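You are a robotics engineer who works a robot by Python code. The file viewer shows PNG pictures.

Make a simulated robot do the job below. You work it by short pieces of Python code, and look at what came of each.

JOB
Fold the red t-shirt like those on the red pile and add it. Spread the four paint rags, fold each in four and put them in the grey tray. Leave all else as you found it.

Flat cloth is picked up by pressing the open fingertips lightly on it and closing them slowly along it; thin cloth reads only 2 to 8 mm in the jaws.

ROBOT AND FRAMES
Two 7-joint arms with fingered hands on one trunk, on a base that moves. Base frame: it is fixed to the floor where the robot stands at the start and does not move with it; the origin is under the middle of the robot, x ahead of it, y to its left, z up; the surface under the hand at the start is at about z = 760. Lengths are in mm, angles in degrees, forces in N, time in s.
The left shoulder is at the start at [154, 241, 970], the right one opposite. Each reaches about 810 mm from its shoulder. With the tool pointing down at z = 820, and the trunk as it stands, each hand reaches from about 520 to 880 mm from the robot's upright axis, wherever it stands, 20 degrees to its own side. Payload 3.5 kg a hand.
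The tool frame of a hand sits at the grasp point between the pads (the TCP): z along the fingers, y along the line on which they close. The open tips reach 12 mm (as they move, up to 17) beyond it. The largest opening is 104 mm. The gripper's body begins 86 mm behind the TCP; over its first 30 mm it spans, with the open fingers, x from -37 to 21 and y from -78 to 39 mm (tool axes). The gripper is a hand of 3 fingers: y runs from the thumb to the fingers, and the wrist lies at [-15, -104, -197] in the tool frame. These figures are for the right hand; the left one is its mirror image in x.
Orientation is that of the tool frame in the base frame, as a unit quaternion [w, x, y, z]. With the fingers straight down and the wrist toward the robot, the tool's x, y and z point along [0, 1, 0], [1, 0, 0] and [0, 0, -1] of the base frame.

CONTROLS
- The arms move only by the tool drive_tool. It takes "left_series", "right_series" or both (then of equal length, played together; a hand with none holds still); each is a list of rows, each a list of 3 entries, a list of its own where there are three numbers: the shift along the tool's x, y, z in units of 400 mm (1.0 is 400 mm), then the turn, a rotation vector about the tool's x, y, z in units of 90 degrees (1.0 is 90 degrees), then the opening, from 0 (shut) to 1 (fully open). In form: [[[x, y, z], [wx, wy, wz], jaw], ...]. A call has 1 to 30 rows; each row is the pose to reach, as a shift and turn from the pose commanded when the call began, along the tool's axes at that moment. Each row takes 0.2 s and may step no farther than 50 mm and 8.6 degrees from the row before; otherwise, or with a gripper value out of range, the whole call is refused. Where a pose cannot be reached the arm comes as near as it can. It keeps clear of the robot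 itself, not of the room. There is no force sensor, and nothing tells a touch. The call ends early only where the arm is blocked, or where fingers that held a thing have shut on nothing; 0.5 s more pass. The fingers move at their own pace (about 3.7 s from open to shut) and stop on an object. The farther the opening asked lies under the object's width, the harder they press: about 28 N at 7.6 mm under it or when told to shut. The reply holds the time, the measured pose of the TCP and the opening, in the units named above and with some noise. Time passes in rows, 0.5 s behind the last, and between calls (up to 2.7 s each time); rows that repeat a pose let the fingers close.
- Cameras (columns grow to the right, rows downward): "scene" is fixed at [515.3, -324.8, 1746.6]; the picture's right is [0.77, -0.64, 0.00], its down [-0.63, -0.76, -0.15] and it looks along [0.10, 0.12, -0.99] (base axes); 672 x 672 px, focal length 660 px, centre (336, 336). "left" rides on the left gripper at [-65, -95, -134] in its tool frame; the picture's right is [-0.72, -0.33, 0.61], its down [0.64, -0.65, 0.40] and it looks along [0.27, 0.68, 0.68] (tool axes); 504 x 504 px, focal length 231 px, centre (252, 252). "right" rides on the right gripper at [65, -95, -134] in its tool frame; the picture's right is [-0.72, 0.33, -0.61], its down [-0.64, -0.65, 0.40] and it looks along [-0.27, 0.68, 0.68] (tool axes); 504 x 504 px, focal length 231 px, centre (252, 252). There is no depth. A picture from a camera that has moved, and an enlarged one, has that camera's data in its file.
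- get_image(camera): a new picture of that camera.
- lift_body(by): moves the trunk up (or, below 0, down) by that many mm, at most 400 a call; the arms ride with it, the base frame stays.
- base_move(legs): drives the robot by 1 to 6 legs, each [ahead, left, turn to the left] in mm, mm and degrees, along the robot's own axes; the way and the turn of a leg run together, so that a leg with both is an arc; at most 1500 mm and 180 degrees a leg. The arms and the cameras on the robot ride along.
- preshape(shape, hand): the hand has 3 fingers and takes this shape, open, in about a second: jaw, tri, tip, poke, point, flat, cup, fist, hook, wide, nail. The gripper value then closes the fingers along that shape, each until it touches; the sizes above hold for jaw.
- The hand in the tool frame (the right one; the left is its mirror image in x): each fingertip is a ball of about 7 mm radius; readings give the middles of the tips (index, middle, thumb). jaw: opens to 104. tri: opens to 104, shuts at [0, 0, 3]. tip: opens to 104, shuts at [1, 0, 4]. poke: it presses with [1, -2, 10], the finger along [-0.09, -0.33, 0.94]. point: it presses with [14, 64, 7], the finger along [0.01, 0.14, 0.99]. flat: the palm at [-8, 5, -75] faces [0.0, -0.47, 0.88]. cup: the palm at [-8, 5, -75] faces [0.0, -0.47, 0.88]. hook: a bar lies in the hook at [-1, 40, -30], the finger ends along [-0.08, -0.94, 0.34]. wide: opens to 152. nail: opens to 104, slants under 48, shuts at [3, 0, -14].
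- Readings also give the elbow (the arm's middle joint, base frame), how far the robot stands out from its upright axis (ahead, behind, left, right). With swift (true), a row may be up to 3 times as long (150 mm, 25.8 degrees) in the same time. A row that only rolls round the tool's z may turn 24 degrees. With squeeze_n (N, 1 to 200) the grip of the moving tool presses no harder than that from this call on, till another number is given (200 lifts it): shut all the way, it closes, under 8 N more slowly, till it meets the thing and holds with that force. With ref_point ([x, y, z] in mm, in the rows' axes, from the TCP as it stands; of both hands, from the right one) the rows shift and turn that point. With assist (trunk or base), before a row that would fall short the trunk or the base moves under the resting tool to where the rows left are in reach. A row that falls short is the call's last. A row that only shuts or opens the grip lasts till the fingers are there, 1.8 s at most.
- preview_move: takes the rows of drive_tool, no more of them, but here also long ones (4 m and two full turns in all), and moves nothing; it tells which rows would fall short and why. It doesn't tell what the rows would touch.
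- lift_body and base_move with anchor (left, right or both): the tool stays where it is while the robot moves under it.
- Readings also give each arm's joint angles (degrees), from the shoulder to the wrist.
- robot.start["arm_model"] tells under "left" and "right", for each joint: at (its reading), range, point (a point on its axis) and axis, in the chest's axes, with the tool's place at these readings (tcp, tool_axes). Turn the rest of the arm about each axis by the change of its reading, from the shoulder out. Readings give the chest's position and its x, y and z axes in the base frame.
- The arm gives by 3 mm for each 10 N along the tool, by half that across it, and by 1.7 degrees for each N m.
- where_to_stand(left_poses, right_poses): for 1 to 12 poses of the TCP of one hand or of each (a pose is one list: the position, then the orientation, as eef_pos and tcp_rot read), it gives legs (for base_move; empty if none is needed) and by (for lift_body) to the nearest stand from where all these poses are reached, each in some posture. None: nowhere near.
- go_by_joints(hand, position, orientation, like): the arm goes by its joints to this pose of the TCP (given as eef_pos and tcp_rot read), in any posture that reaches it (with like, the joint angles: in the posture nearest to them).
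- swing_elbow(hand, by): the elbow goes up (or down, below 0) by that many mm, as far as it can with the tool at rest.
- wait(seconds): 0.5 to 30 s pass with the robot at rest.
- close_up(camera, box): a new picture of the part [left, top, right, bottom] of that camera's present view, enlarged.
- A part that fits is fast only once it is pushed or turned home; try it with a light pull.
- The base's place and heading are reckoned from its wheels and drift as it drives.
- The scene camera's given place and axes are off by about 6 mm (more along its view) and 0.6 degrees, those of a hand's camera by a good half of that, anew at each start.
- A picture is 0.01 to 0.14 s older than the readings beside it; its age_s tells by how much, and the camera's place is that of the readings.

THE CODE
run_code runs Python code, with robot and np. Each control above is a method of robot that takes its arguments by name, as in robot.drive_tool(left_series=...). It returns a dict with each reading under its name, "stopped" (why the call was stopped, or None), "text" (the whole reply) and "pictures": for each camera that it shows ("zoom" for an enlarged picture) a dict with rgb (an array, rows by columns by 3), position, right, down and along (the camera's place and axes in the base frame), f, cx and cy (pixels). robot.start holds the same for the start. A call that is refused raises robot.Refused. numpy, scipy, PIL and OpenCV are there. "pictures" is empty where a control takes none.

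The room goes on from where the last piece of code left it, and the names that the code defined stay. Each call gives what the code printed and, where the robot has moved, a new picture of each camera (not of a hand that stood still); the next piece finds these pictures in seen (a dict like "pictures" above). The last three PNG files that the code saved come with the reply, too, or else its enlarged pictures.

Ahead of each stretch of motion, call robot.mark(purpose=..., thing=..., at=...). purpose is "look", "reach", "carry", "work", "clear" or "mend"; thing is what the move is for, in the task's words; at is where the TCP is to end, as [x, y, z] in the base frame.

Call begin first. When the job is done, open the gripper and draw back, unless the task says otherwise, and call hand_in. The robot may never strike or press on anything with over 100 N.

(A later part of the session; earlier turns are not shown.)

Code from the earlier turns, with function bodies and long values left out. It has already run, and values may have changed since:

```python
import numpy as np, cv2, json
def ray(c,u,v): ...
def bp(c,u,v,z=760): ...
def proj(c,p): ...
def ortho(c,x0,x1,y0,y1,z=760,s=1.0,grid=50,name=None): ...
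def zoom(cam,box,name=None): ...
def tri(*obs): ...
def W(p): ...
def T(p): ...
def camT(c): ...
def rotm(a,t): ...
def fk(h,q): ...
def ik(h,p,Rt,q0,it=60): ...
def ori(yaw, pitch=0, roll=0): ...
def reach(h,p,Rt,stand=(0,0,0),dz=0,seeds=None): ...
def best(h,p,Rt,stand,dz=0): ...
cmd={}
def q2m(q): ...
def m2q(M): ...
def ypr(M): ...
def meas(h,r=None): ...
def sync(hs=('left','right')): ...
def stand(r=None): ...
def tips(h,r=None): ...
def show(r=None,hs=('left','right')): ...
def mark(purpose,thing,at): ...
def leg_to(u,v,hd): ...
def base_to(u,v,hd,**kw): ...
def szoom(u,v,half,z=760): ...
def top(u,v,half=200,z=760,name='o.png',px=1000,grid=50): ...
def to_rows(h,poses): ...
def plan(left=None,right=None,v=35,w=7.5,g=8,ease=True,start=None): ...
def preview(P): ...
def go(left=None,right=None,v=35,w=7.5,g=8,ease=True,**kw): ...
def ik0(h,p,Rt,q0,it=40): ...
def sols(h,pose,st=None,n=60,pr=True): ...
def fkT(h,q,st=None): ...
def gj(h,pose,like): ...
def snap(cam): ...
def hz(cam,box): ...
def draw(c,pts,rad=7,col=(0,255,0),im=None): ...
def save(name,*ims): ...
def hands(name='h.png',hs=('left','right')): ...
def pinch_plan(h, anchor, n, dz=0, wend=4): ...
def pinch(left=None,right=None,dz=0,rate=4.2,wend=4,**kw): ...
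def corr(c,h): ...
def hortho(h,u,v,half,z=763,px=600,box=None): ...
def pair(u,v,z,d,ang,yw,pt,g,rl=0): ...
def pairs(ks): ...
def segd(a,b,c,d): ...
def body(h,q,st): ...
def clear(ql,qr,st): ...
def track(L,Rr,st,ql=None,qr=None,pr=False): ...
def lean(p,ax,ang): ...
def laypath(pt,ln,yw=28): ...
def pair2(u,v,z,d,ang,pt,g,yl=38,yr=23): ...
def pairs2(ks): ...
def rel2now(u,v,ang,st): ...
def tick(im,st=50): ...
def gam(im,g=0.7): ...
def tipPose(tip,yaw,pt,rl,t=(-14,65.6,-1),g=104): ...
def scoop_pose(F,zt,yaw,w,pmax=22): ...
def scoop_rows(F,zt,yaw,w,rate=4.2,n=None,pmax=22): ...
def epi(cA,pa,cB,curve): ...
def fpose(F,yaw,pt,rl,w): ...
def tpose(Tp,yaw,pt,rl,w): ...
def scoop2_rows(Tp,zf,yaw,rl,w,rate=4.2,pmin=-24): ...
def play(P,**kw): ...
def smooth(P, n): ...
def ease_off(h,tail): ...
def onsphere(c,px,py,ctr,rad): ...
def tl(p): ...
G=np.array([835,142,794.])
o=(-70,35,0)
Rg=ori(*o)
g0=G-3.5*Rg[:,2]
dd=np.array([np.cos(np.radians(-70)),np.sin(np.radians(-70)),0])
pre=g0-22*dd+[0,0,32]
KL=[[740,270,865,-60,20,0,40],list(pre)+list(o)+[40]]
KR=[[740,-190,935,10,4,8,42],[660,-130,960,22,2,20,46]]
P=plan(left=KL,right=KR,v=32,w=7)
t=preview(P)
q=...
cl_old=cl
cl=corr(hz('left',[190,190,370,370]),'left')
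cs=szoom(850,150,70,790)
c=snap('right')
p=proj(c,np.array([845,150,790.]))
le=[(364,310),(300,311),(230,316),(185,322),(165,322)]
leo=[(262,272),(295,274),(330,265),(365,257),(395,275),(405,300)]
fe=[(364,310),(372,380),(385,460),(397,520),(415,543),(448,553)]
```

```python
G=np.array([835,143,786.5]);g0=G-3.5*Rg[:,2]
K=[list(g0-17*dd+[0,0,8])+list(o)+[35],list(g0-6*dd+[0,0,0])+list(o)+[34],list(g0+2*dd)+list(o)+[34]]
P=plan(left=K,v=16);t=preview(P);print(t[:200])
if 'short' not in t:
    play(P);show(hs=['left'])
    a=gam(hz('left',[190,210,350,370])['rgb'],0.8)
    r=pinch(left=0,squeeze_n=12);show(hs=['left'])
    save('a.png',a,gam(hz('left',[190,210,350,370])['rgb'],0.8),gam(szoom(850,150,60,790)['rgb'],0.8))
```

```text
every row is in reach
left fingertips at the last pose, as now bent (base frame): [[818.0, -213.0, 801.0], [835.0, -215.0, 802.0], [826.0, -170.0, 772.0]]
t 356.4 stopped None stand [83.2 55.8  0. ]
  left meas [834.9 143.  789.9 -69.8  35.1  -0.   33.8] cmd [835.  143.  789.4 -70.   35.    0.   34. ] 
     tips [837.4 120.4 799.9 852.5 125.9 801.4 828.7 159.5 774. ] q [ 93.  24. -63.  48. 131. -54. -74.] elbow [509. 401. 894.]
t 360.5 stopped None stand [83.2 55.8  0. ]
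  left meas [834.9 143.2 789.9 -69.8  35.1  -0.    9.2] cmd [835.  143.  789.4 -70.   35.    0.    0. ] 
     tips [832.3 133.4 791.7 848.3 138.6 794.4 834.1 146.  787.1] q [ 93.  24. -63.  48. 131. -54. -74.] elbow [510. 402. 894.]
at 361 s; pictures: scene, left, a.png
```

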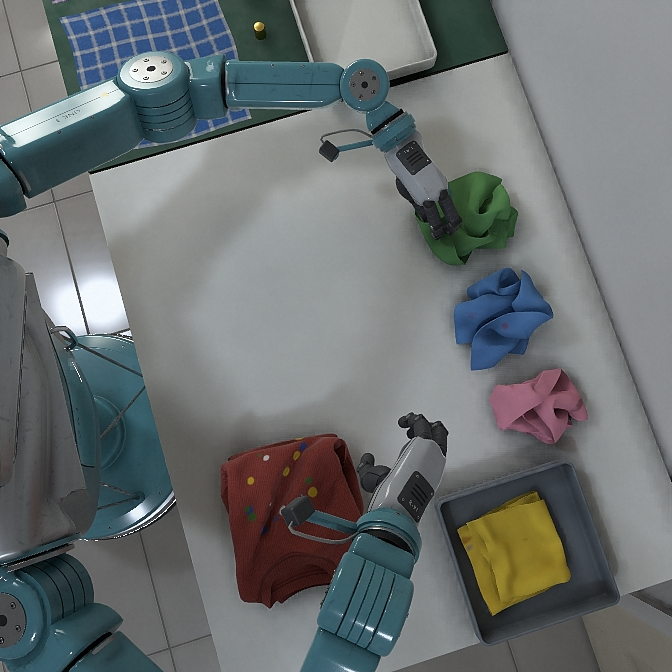

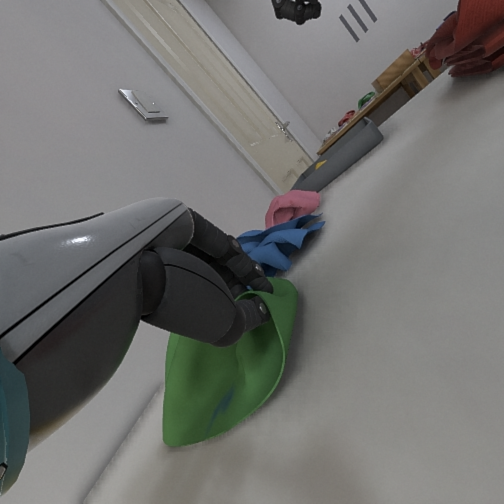

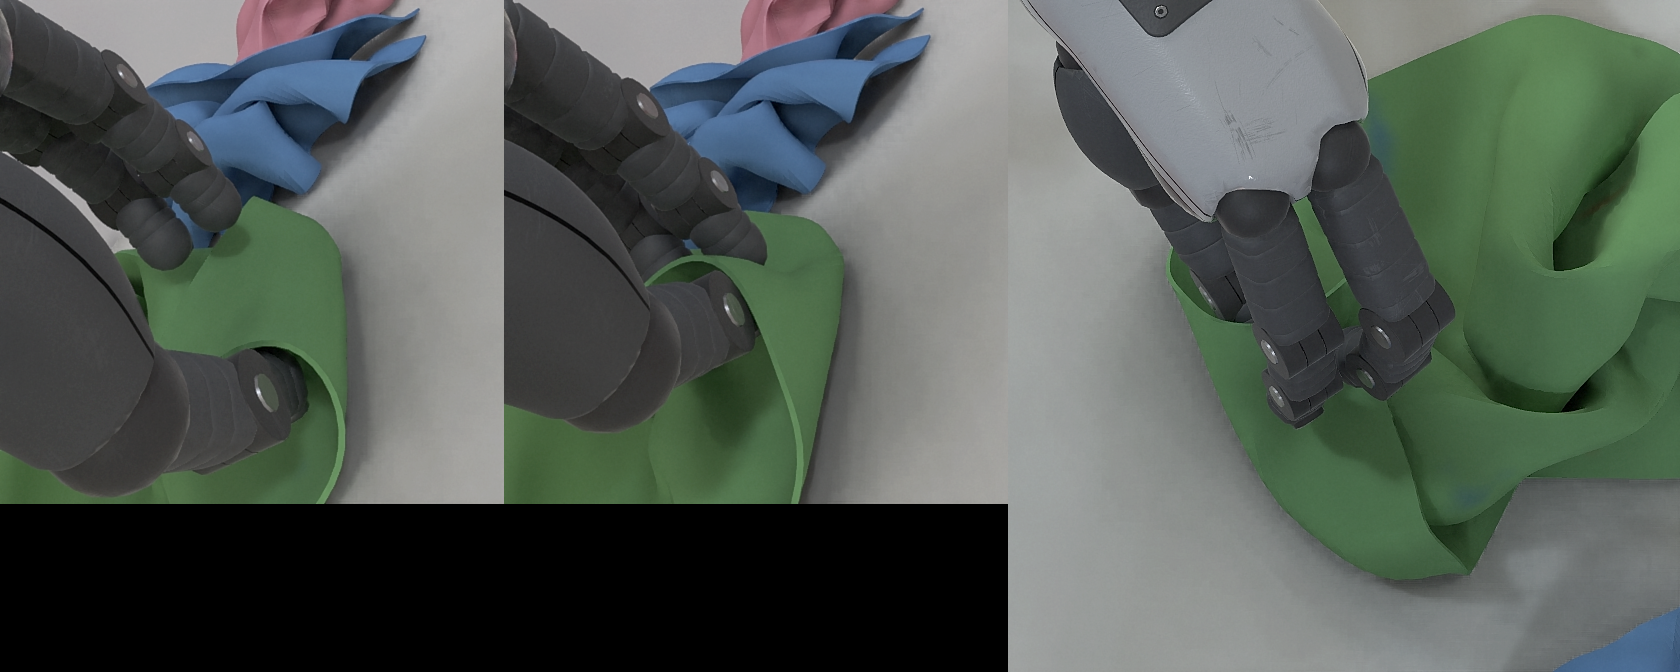

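```python
mark('work','green rag',[660,190,1115])
K=[[828,150,830,-68,32,0,0],[790,170,930,-58,22,0,0],[720,185,1040,-48,12,0,0],[660,190,1115,-40,8,0,0]]
P=plan(left=K,v=36);t=preview(P);print(t[:200])
if 'short' not in t:
    play(smooth(P,15));show()
```

```text
every row is in reach
left fingertips at the last pose, as now bent (base frame): [[681.0, -89.0, 1113.0], [697.0, -83.0, 1115.0], [680.0, -76.0, 1114.0]]
t 364.1 stopped None stand [83.2 55.8  0. ]
  left meas [ 660.   190.7 1115.4  -40.     8.1   -0.1    9.2] cmd [ 660.  190. 1115.  -40.    8.    0.    0.] 
     tips [ 662.6  181.  1113.2  674.8  192.7 1115.3  657.2  193.3 1114.2] q [154.  39. -87.  86. 112. -76.  15.] elbow [ 421.  468. 1143.]
  right meas [ 660.1 -129.6  959.9   21.9    2.    20.1   44.2] cmd [ 660. -130.  960.   22.    2.   20.   46.] 
     tips [ 685.7 -112.4  959.1  690.2 -127.4  953.1  632.2 -140.4  955.9] q [126.  60. -76. 107. 101. -69.  36.] elbow [ 406. -427. 1023.]
at 364 s; pictures: scene, left
```

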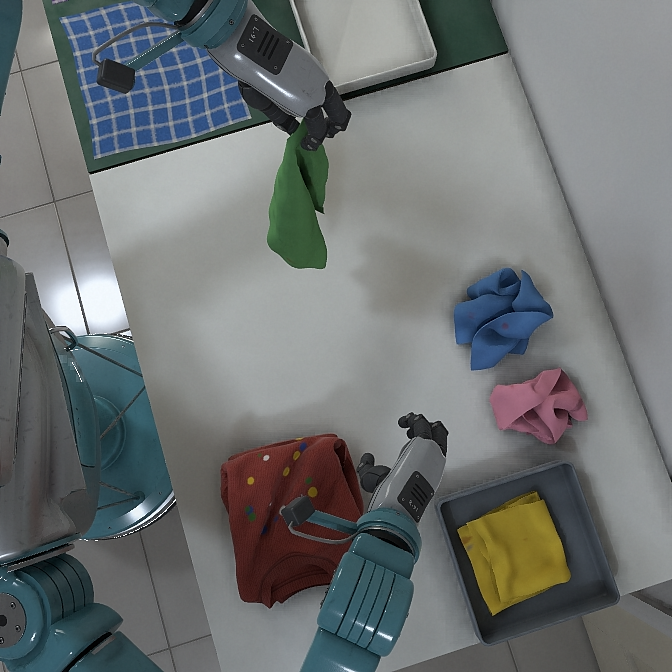

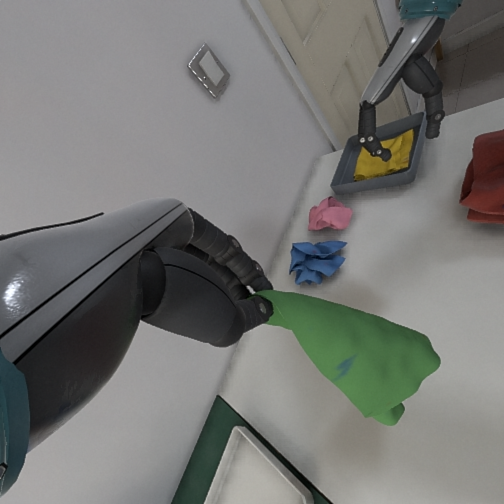

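```python
def look3(ctr,hl=120,hr=110,hs=120,name='a.png'):
    out=[]
    for h,hw in(('left',hl),('right',hr)):
        p=proj(snap(h),np.array(ctr,float));p=np.clip(p,hw,504-hw)
        out.append(corr(hz(h,[p[0]-hw,p[1]-hw,p[0]+hw,p[1]+hw]),h))
    out.append(szoom(ctr[0],ctr[1],hs,ctr[2]))
    save(name,gam(out[0]['rgb'],0.75),gam(out[1]['rgb'],0.7),gam(out[2]['rgb'],0.8));return out
cl,cr,cs=look3([660,190,890])
```

```text
at 369 s; pictures: a.png
```

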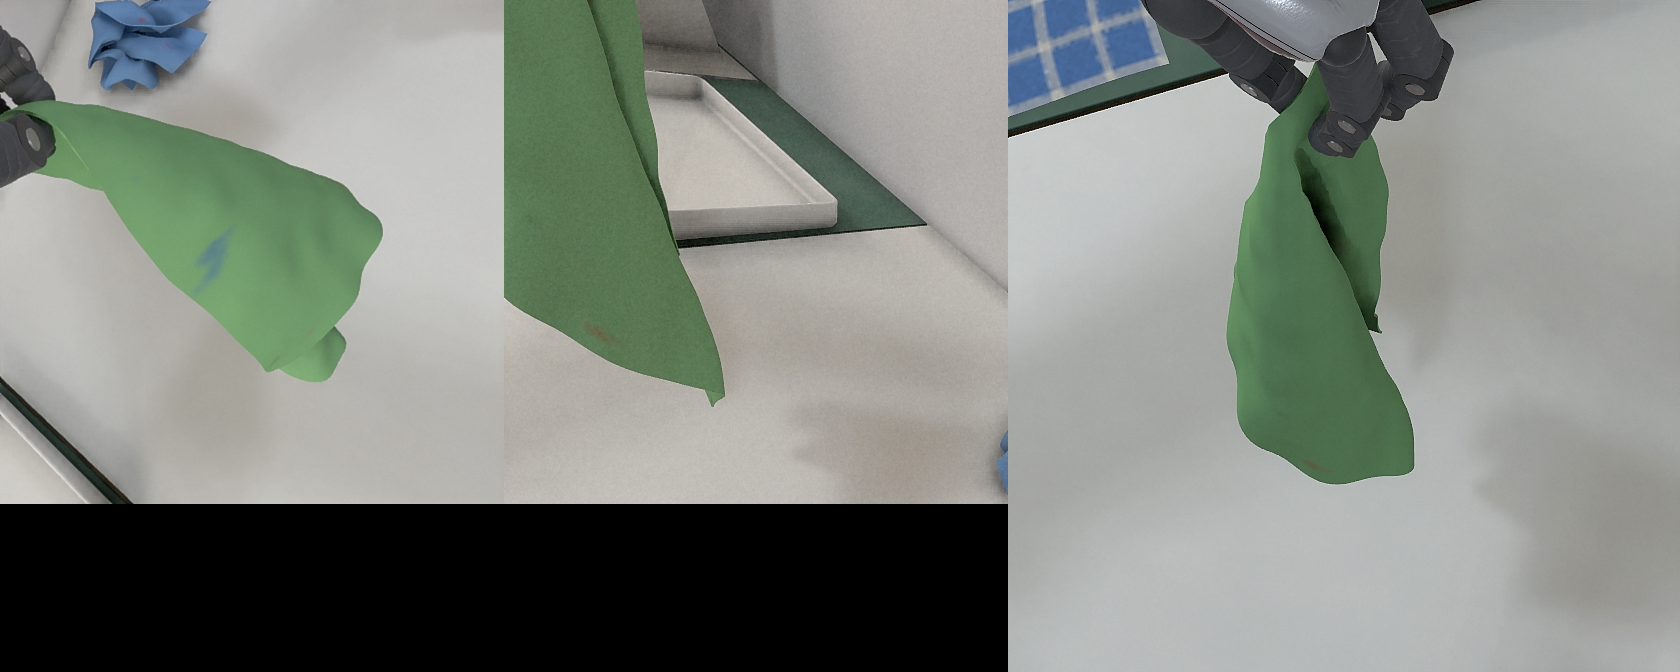

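```python
tc=cmd['left'][:3]
p,e=tri((cs,373,332),(cr,175,254));print('C2',p,e,np.linalg.norm(p-tc))
p,e=tri((cs,403,470),(cr,219,397));print('bottom',p,e,np.linalg.norm(p-tc))
print('C1',onsphere(cl,268,372,tc,225))
for pa in [(166,215),(152,160),(144,90),(137,20)]:
    print(pa,epi(cr,pa,cs,[(373,332),(370,300),(374,250),(380,195),(372,160),(360,138)]))
for pa in [(150,195),(120,120),(90,30)]:
    print('fold',pa,epi(cr,pa,cs,[(405,440),(385,385),(360,330),(330,265),(298,195)]))
save('b.png',gam(snap('right')['rgb'],0.7),gam(hz('right',[0,120,140,260])['rgb'],0.6),gam(szoom(680,205,35,890)['rgb'],0.6))
```

```text
C2 [679.  186.6 891.6] [3.2, 3.2] 224.21910171129957
bottom [674.4 137.9 821.1] [1.0, 1.0] 298.86051320965163
C1 [array([ 515.3,  207.7, 1286.4]), array([638.1, 242.7, 897.4])]
(166, 215) (array([675.9, 177.3, 920. ]), [2.6, 2.6])
(152, 160) (array([672.1, 166.5, 953. ]), [1.6, 1.6])
(144, 90) (array([669.7, 154.6, 987.6]), [2.3, 2.3])
(137, 20) (array([ 667.9,  144.9, 1015.4]), [3.0, 3.0])
fold (150, 195) (array([668.1, 162. , 938.4]), [0.0, 0.0])
fold (120, 120) (array([663.8, 164.6, 970.6]), [0.0, 0.0])
fold (90, 30) (array([ 660. ,  161.7, 1004.1]), [0.1, 0.1])
at 369 s; pictures: b.png
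```

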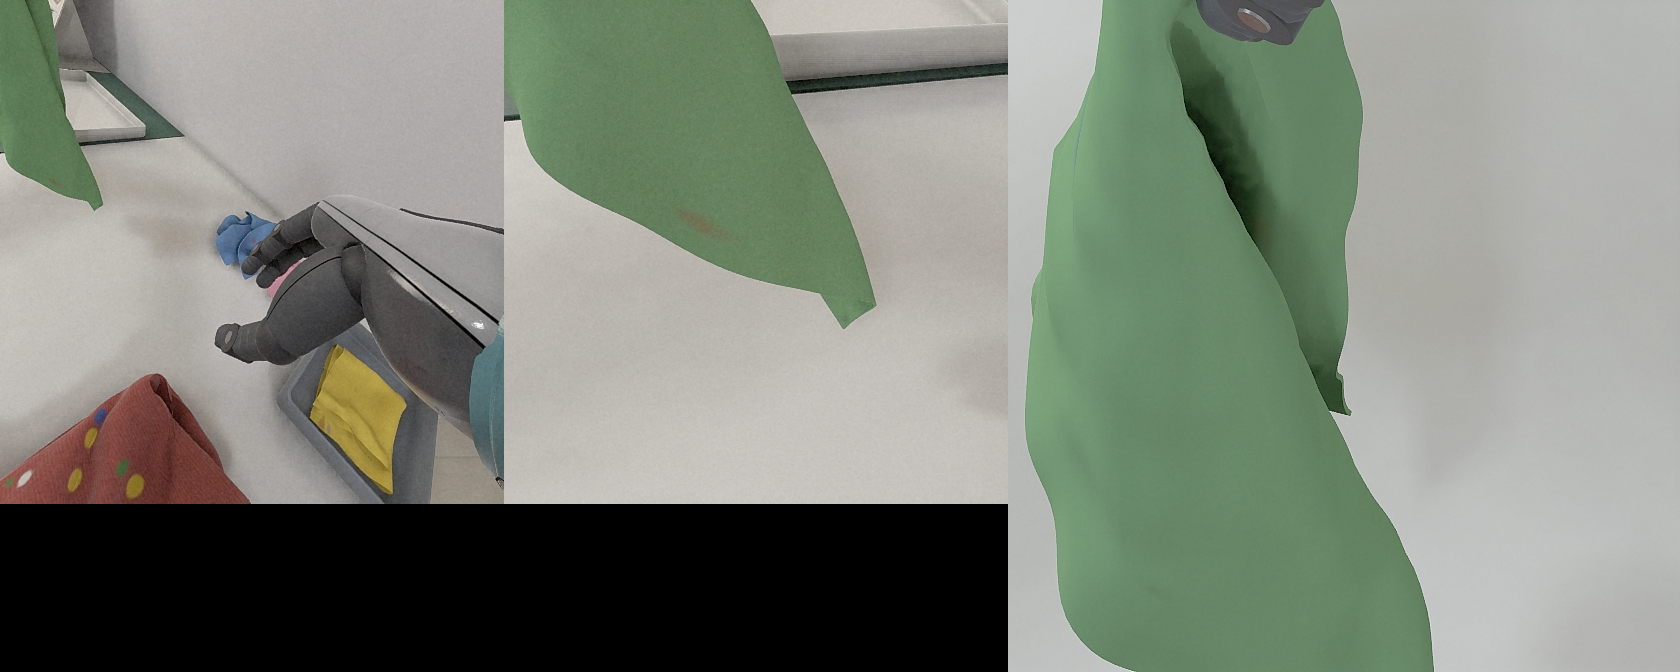

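```python
KL=[[660,170,1110,-95,6,0,0]]
KR=[[690,90,965,20,0,45,42]]
P=plan(left=KL,right=KR,v=28,w=4.5);t=preview(P);print(t[:200],len(P['left']),track(P['left'],P['right'],stand(),ql=[154,39,-87,86,112,-76,15],qr=[126,60,-76,107,101,-69,36]))
if 'short' not in t:
    mark('reach','green rag',[665,160,905])
    play(smooth(P,14));show()
```

```text
every row is in reach
left fingertips at the last pose, as now bent (base frame): [[665.0, -102.0, 1108.0], [680.0, -112.0, 1109.0], [676.0, -94.0, 1109.0]]
right fingertips at the last pose, as now b 14 (0, 10, 99)
t 372.6 stopped None stand [83.2 55.8  0. ]
  left meas [ 660.3  170.2 1110.3  -94.8    6.     0.1    9.2] cmd [ 660.  170. 1110.  -95.    6.    0.    0.] 
     tips [ 653.8  162.6 1107.8  670.4  159.3 1109.9  662.1  173.9 1109.9] q [ 141.   21.  -73.   48.  132. -102.  -46.] elbow [ 486.  383. 1122.]
  right meas [689.6  89.8 965.1  20.   -0.1  44.9  43. ] cmd [690.  90. 965.  20.   0.  45.  42.] 
     tips [714.  106.  966.5 718.2  94.8 954.1 661.2  81.9 963.4] q [120.  32. -78.  95.  96. -50.  61.] elbow [ 503. -316. 1017.]
at 373 s; pictures: scene, right, left
```

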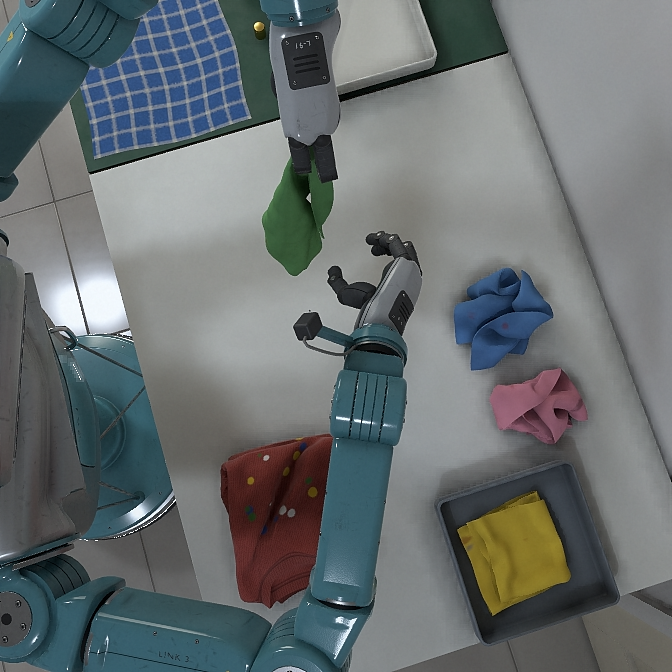

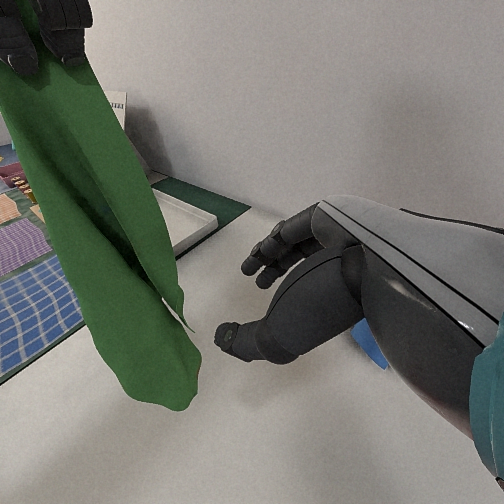

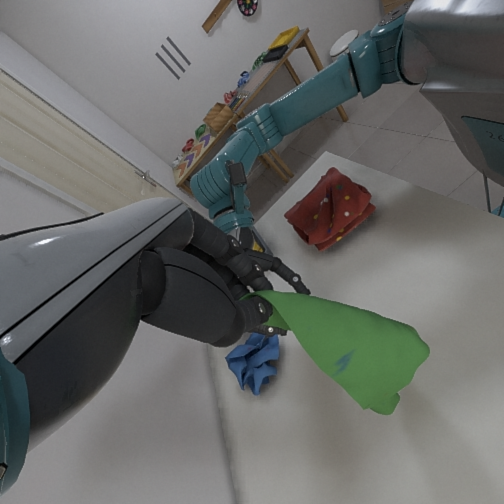

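```python
cl,cr,cs=look3([666,152,895],hl=55,hr=75,hs=60)
```

```text
at 373 s; pictures: a.png
```

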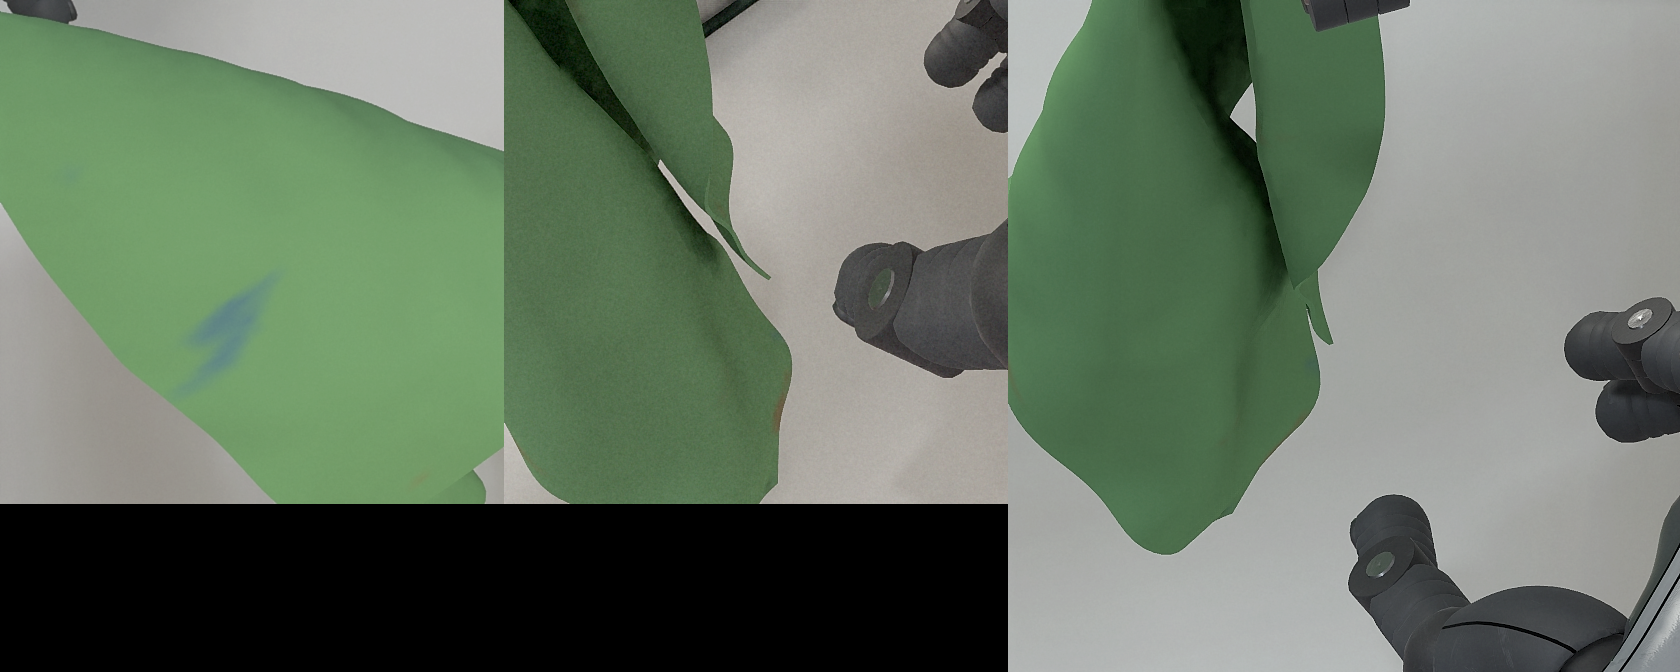

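```python
print('C2',tri((cs,324,344),(cr,266,278)))
se=[(324,344),(305,312),(286,286),(268,225),(250,150),(245,80),(232,0)]
for pa in [(235,243),(204,210),(175,180),(155,155),(120,100),(85,40)]: print('edge',pa,epi(cr,pa,cs,se))
ou=[(310,268),(335,235),(365,180),(377,110),(372,30)]
for pa in [(226,200),(228,150),(208,112),(200,40)]: print('outer',pa,epi(cr,pa,cs,ou))
nb=[(222,118),(248,145),(280,270),(298,310),(303,345),(312,380),(308,405),(270,450),(225,512)]
for pa in [(160,165),(205,235),(250,300),(287,360),(275,425),(273,482)]: print('nb',pa,epi(cr,pa,cs,nb))
cr2=corr(hz('right',[140,260,230,350]),'right');cs2=szoom(664,160,30,900);save('b.png',gam(cr2['rgb'],0.55),gam(cs2['rgb'],0.6))
```

```text
C2 (array([666.6, 157.9, 872.8]), [2.3, 2.3])
edge (235, 243) (array([661.4, 146.5, 914.6]), [0.0, 0.0])
edge (204, 210) (array([658.5, 148. , 933.5]), [0.0, 0.0])
edge (175, 180) (array([655.7, 148.4, 949.8]), [0.0, 0.0])
edge (155, 155) (array([653.9, 146.7, 963.3]), [0.0, 0.0])
edge (120, 100) (array([652.4, 144.3, 986.1]), [0.0, 0.0])
edge (85, 40) (array([ 650.9,  139.7, 1007.9]), [0.0, 0.0])
outer (226, 200) (array([676.8, 183. , 885.3]), [0.0, 0.0])
outer (228, 150) (array([692.5, 205.7, 878.7]), [0.7, 0.7])
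outer (208, 112) (array([681.2, 176.9, 931.8]), [0.0, 0.0])
outer (200, 40) (array([687.1, 180.9, 954.5]), [2.0, 2.0])
nb (160, 165) (array([654.5, 149.3, 956.7]), [0.0, 0.0])
nb (205, 235) (array([658.2, 157.4, 912.4]), [0.0, 0.0])
nb (250, 300) (array([658.4, 148.5, 883.7]), [0.0, 0.0])
nb (287, 360) (array([666.4, 174.9, 787.5]), [1.8, 1.8])
nb (275, 425) (array([720.9, 514.2,  16. ]), [0.0, 0.0])
nb (273, 482) (array([636.3, 160.7, 747. ]), [0.0, 0.0])
at 373 s; pictures: b.png
```

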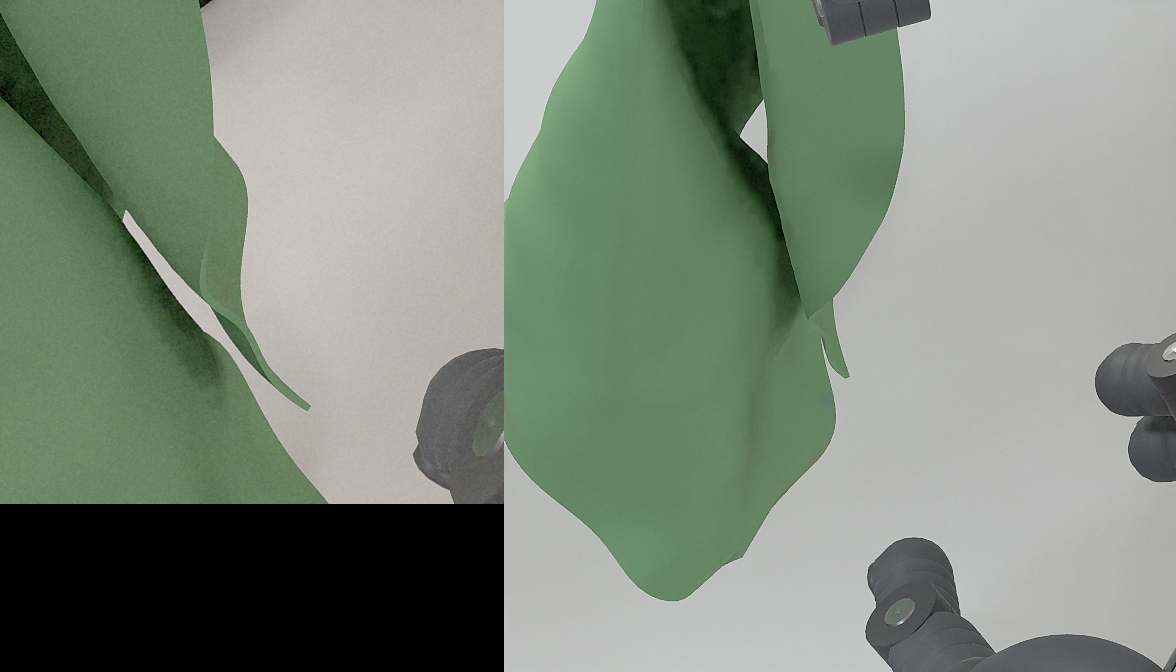

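```python
KL=[[664,170,1052,-95,6,0,0],[735,175,1022,-92,6,0,0]]
KR=[[705,82,920,14,0,45,42],[745,85,880,8,0,45,42]]
P=plan(left=KL,right=KR,v=18,w=4.5);t=preview(P);print(t[:200],len(P['left']),track(P['left'],P['right'],stand(),ql=[141,21,-73,48,132,-102,-46],qr=[120,32,-78,95,96,-50,61]))
if 'short' not in t:
    play(P);show()
    cl,cr,cs=look3([735,160,815],hl=70,hr=85,hs=80)
```

```text
every row is in reach
left fingertips at the last pose, as now bent (base frame): [[737.0, -127.0, 1020.0], [751.0, -136.0, 1021.0], [748.0, -119.0, 1022.0]]
right fingertips at the last pose, as now  9 (0, 11, 93)
t 374.9 stopped None stand [83.2 55.8  0. ]
  left meas [ 734.9  175.6 1022.3  -92.2    6.1   -0.2    9.2] cmd [ 735.  175. 1022.  -92.    6.    0.    0.] 
     tips [ 728.8  167.7 1019.9  745.5  165.2 1021.8  736.5  179.4 1021.9] q [132.  16. -76.  35. 127. -98. -59.] elbow [ 511.  358. 1083.]
  right meas [744.6  85.  880.5   8.4  -0.2  45.   43. ] cmd [745.  85. 880.   8.   0.  45.  42.] 
     tips [771.8  96.  881.9 773.6  84.2 869.4 715.2  83.1 878.8] q [113.  31. -85.  93.  78. -41.  75.] elbow [ 509. -311.  982.]
at 377 s; pictures: scene, right, left, a.png
```

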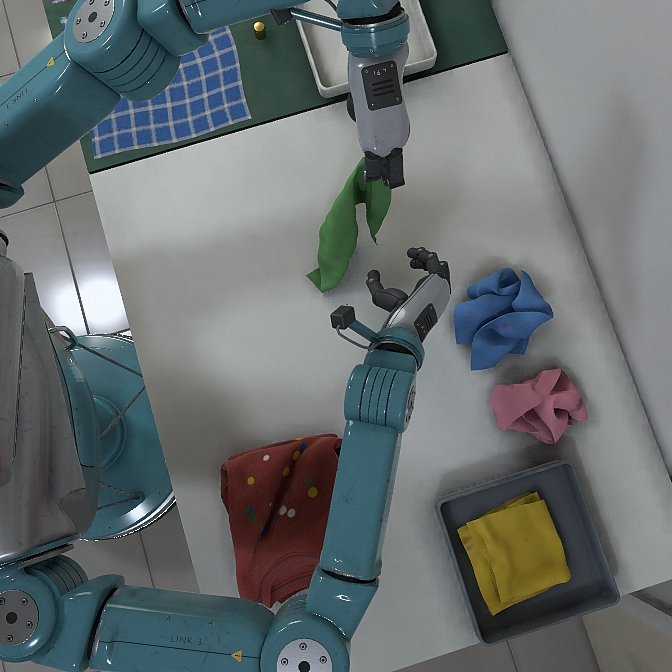

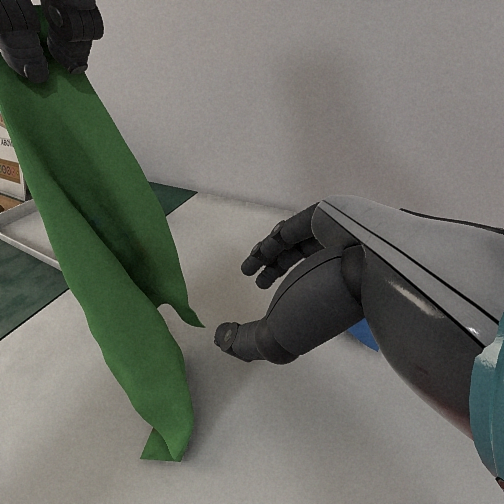

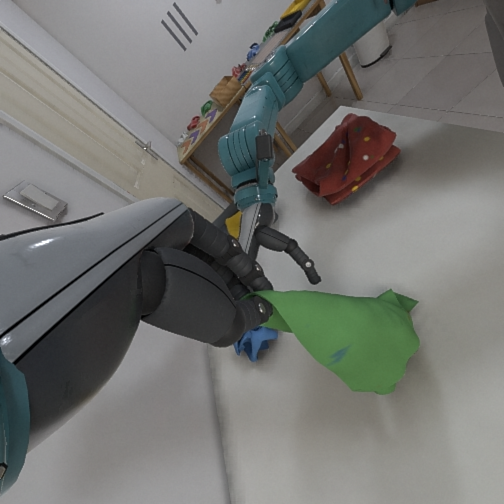

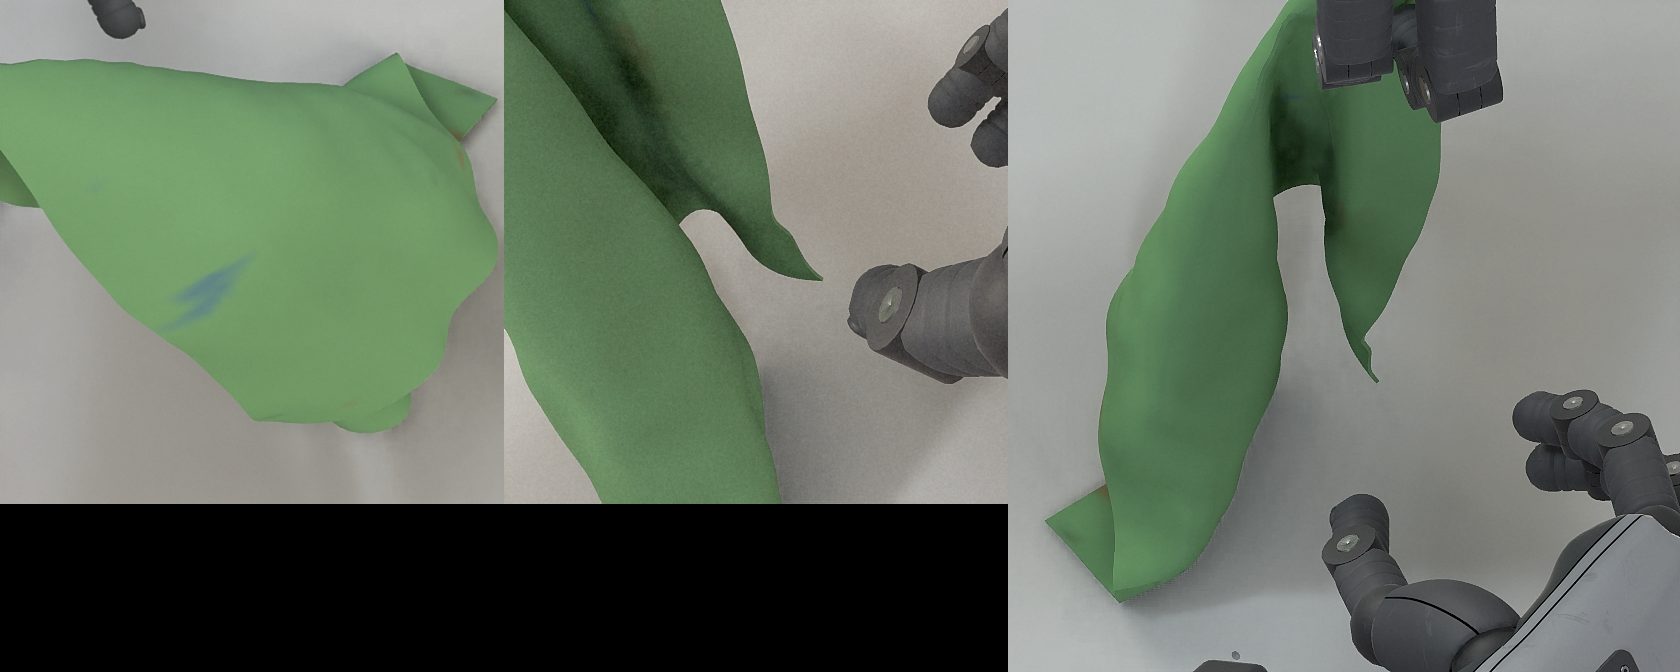

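```python
tc=cmd['left'][:3]
p,e=tri((cs,370,381),(cr,319,279));print('C2',p,e,np.linalg.norm(p-tc))
print('sphere',onsphere(cr,319,279,tc,224),onsphere(cs,370,381,tc,224))
se=[(370,381),(360,345),(360,335),(385,290),(410,240),(430,185),(433,125)]
for pa in [(290,238),(270,215),(264,170),(248,105),(232,40)]: print('side',pa,epi(cr,pa,cs,se))
be=[(370,381),(345,350),(325,310),(317,250),(314,190),(290,186),(268,195)]
for pa in [(275,272),(245,255),(220,222),(200,210)]: print('bot',pa,epi(cr,pa,cs,be))
print('tips scene',tri((cs,350,520),(cr,385,305)),tips('right'))
```

```text
C2 [745.9 149.  790. ] [2.4, 2.4] 233.73951318844342
sphere [array([ 633.3,  -13. , 1089. ]), array([743.6, 141.6, 800.7])] [array([ 683.3,   43.9, 1196.1]), array([742.7, 148. , 799.8])]
side (290, 238) (array([736.8, 138.1, 838.9]), [0.0, 0.0])
side (270, 215) (array([735.1, 140.5, 852. ]), [0.0, 0.0])
side (264, 170) (array([729.6, 126.3, 887.5]), [0.0, 0.0])
side (248, 105) (array([724.9, 116.2, 920. ]), [0.3, 0.3])
side (232, 40) (array([721.9, 110. , 942.6]), [0.8, 0.8])
bot (275, 272) (array([738.6, 157.7, 801.6]), [0.0, 0.0])
bot (245, 255) (array([735. , 164.3, 813.9]), [0.0, 0.0])
bot (220, 222) (array([730.2, 159.8, 843.3]), [0.0, 0.0])
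bot (200, 210) (array([731.2, 169.3, 843. ]), [0.0, 0.0])
tips scene (array([715.4,  87.7, 872.3]), [3.5, 3.5]) [[771.8  96.  881.9]
 [773.6  84.2 869.4]
 [715.2  83.1 878.8]]
at 377 s; pictures: none, as the robot has not moved
```

```python
tr=tips('right')
offs=[tr[2]-bp(cs,353,519,tr[2][2]),tr[0]-bp(cs,529,416,tr[0][2]),tr[1]-bp(cs,541,466,tr[1][2])];print(np.round(offs,1))
SOFF=np.mean(offs,0)
def sh(c,off=None):
    d=dict(c);d['position']=np.array(c['position'])+(SOFF if off is None else off);return d
c2=sh(cs)
p,e=tri((c2,370,381),(cr,319,279));print('C2',p,e,np.linalg.norm(p-tc))
for pa in [(290,238),(270,215),(264,170),(248,105)]: print('side',pa,epi(cr,pa,c2,se))
for pa in [(275,272),(245,255),(220,222),(200,210)]: print('bot',pa,epi(cr,pa,c2,be))
```

```text
[[ 1.8 -6.1  0. ]
 [ 0.3 -6.7  0. ]
 [ 1.  -5.9 -0. ]]
C2 [743.5 141.4 801. ] [0.0, 0.0] 223.73095425917026
side (290, 238) (array([739.1, 141.4, 833.6]), [0.0, 0.0])
side (270, 215) (array([737.8, 144. , 846.7]), [0.3, 0.3])
side (264, 170) (array([731.6, 129.2, 883.7]), [0.0, 0.0])
side (248, 105) (array([726.4, 117.8, 918. ]), [0.0, 0.0])
bot (275, 272) (array([738.2, 156.9, 803. ]), [0.0, 0.0])
bot (245, 255) (array([735.3, 165. , 813. ]), [0.0, 0.0])
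bot (220, 222) (array([733.5, 166. , 835.2]), [0.0, 0.0])
bot (200, 210) (array([737.1, 181.4, 828.3]), [0.0, 0.0])
at 377 s; pictures: none, as the robot has not moved
```

```python
G=np.array([738,158,824.]);o=(12,0,45);Rg=ori(*o)
g0=G-3.5*Rg[:,2]+1.5*Rg[:,0]+8*Rg[:,1]
K=[list(g0-32*Rg[:,2])+list(o)+[36],list(g0)+list(o)+[32]]
P=plan(right=K,v=20);t=preview(P);print(t[:100],np.round(K))
if 'short' not in t:
    play(P)
    a=gam(hz('right',[154,210,314,370])['rgb'],0.6)
    r=pinch(right=-0.55,squeeze_n=12);show(hs=['right'])
    save('a.png',a,gam(hz('right',[154,210,314,370])['rgb'],0.6))
```

```text
every row is in reach
right fingertips at the last pose, as now bent (base frame): [[779.0, -140.0,  [[751. 136. 850.  12.   0.  45.  36.]
 [746. 158. 828.  12.   0.  45.  32.]]
t 381.1 stopped None stand [83.2 55.8  0. ]
  right meas [739.1 157.  827.8  12.   -0.3  45.    0. ] cmd [738.6 156.7 827.5  12.    0.   45.    0. ] 
     tips [738.2 166.3 830.8 741.8 153.4 816.8 729.6 157.6 824.9] q [108.  20. -88.  85.  72. -37.  77.] elbow [ 529. -254.  956.]
at 381 s; pictures: scene, right, a.png
```

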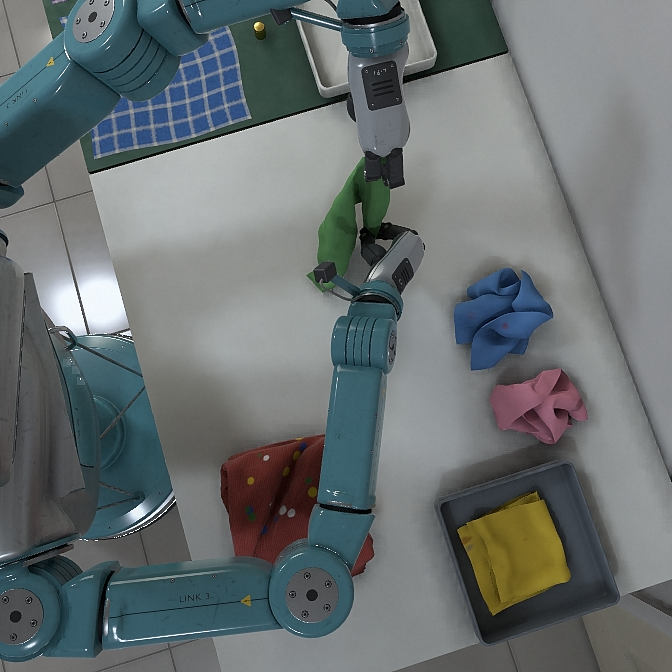

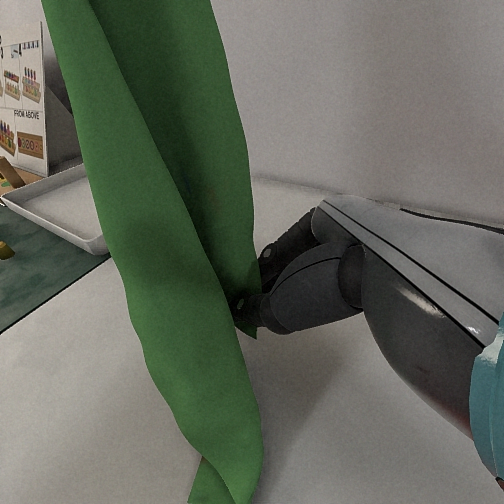

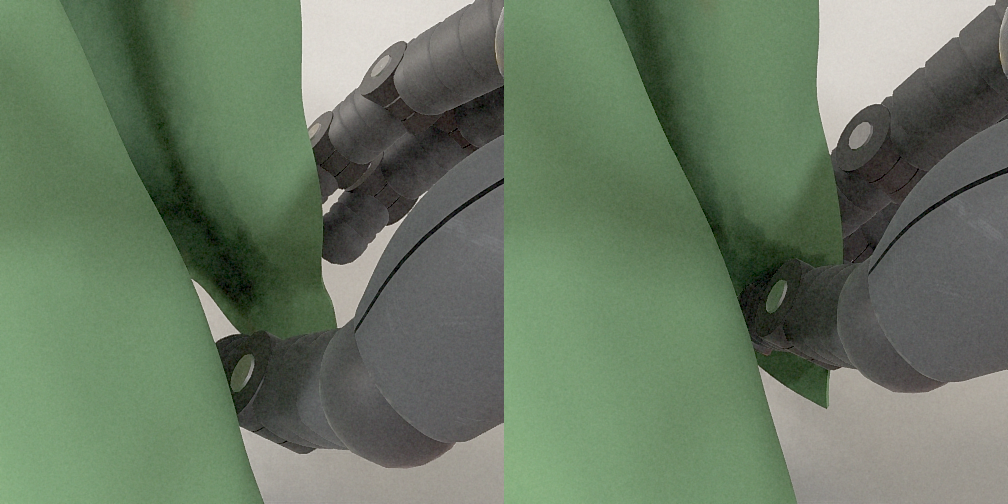

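```python
KL=[[725,195,1045,-88,6,0,0],[680,228,1060,-78,6,0,0],[600,236,1050,-66,5,0,0],[520,236,1025,-60,4,0,0]]
KR=[[728,108,874,14,0,38,0],[682,55,978,20,3,18,0],[600,45,1045,26,4,3,0],[520,44,1025,27,4,0,0]]
P=plan(left=KL,right=KR,v=30,w=6);t=preview(P);print(t[:200],len(P['left']))
print(np.linalg.norm(P['left'][:,:3]-P['right'][:,:3],axis=1).round())
print(track(P['left'],P['right'],stand(),ql=[132,16,-76,35,127,-98,-59],qr=[108,20,-88,85,72,-37,77]))
```

```text
every row is in reach
left fingertips at the last pose, as now bent (base frame): [[566.0, 9.0, 1023.0], [583.0, 9.0, 1024.0], [571.0, 22.0, 1025.0]]
right fingertips at the last pose, as now bent (ba 14
[194. 193. 191. 189. 190. 191. 191. 189. 189. 190. 191. 192. 192. 192.]
(0, 14, 94)
at 381 s; pictures: scene
```

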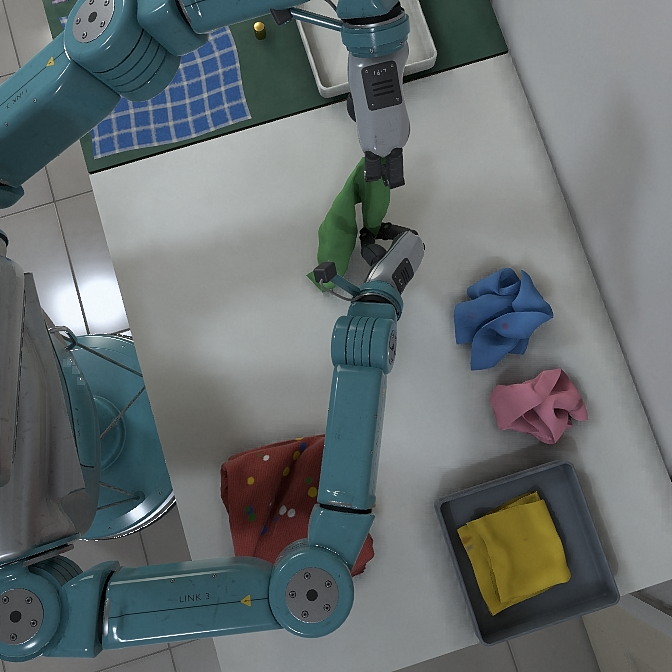

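```python
mark('work','green rag',KL[-1][:3])
play(smooth(P,17));show()
```

```text
t 385.2 stopped None stand [83.2 55.8  0. ]
  left meas [ 519.2  235.2 1024.8  -59.9    4.2   -0.2    9.4] cmd [ 520.  236. 1025.  -60.    4.    0.    0.] 
     tips [ 518.2  225.3 1022.1  535.1  230.2 1024.4  518.5  239.3 1024.5] q [146.  64. -77. 120. 123. -77.   7.] elbow [ 362.  558. 1069.]
  right meas [ 519.4   44.2 1025.1   27.     3.9   -0.1    0. ] cmd [ 520.   44. 1025.   27.    4.    0.    0.] 
     tips [ 516.7   52.5 1020.8  526.3   35.7 1020.4  513.    40.5 1020.2] q [153.  28. -78. 119.  98. -83.  72.] elbow [ 443. -296. 1164.]
at 386 s; pictures: scene, right, left
```

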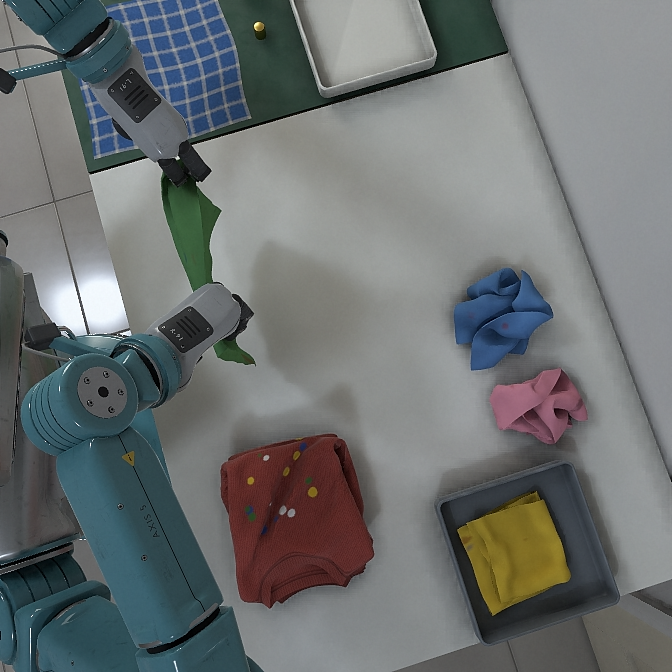

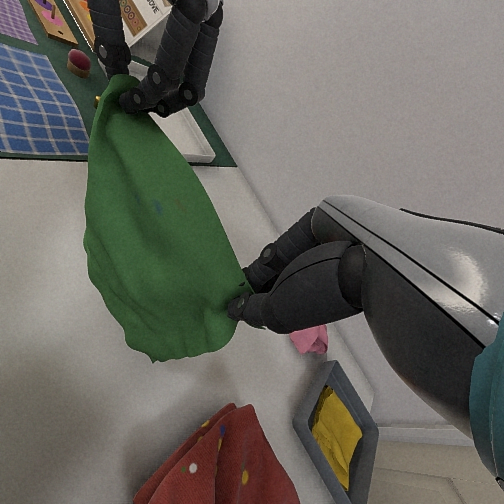

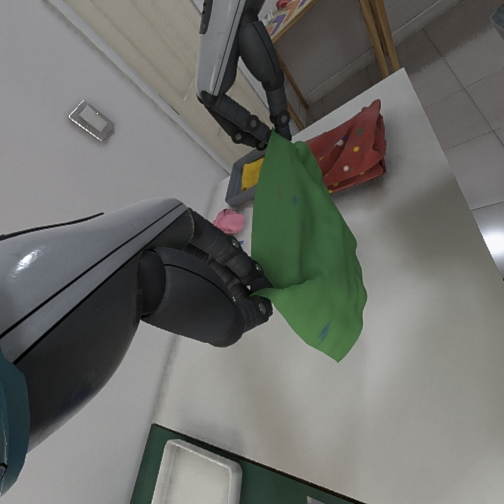

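```python
KL=[[530,236,987,-62,4,0,0],[572,236,962,-68,4,0,0],[635,236,903,-75,4,0,0],[702,237,836,-82,5,0,0],[745,237,800,-85,8,0,0],[770,237,782,-85,10,0,0]]
KR=[[530,44,987,26,4,0,0],[572,44,962,25,3,0,0],[635,44,903,24,0,0,0],[702,43,836,22,-4,0,0],[745,43,800,20,-9,0,0],[772,43,782,20,-12,0,0]]
P=plan(left=KL,right=KR,v=30,w=6);t=preview(P);print(t[:200],track(P['left'],P['right'],stand()))
if 'short' not in t:
    mark('work','green rag',KL[-1][:3])
    play(P);show()
    top(675,140,180,name='c.png')
```

```text
every row is in reach
left fingertips at the last pose, as now bent (base frame): [[793.0, -84.0, 781.0], [808.0, -93.0, 782.0], [804.0, -75.0, 782.0]]
right fingertips at the last pose, as now bent ( (0, 21, 112)
t 389.9 stopped None stand [83.2 55.8  0. ]
  left meas [770.  236.2 781.9 -85.   10.4  -0.2   9.4] cmd [770. 237. 782. -85.  10.   0.   0.] 
     tips [764.9 227.5 780.1 781.6 226.1 781.2 771.1 240.2 781.2] q [106.  33. -81.  53. 127. -74. -71.] elbow [501. 442. 951.]
  right meas [771.4  43.7 782.4  20.4 -12.3   0.2   0. ] cmd [772.  43. 782.  20. -12.   0.   0.] 
     tips [768.5  51.9 777.9 776.   34.  777.2 763.6  40.4 779.7] q [120.   9. -99.  65.  86. -66.  38.] elbow [ 535. -202. 1010.]
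at 390 s; pictures: scene, right, left, c.png
```

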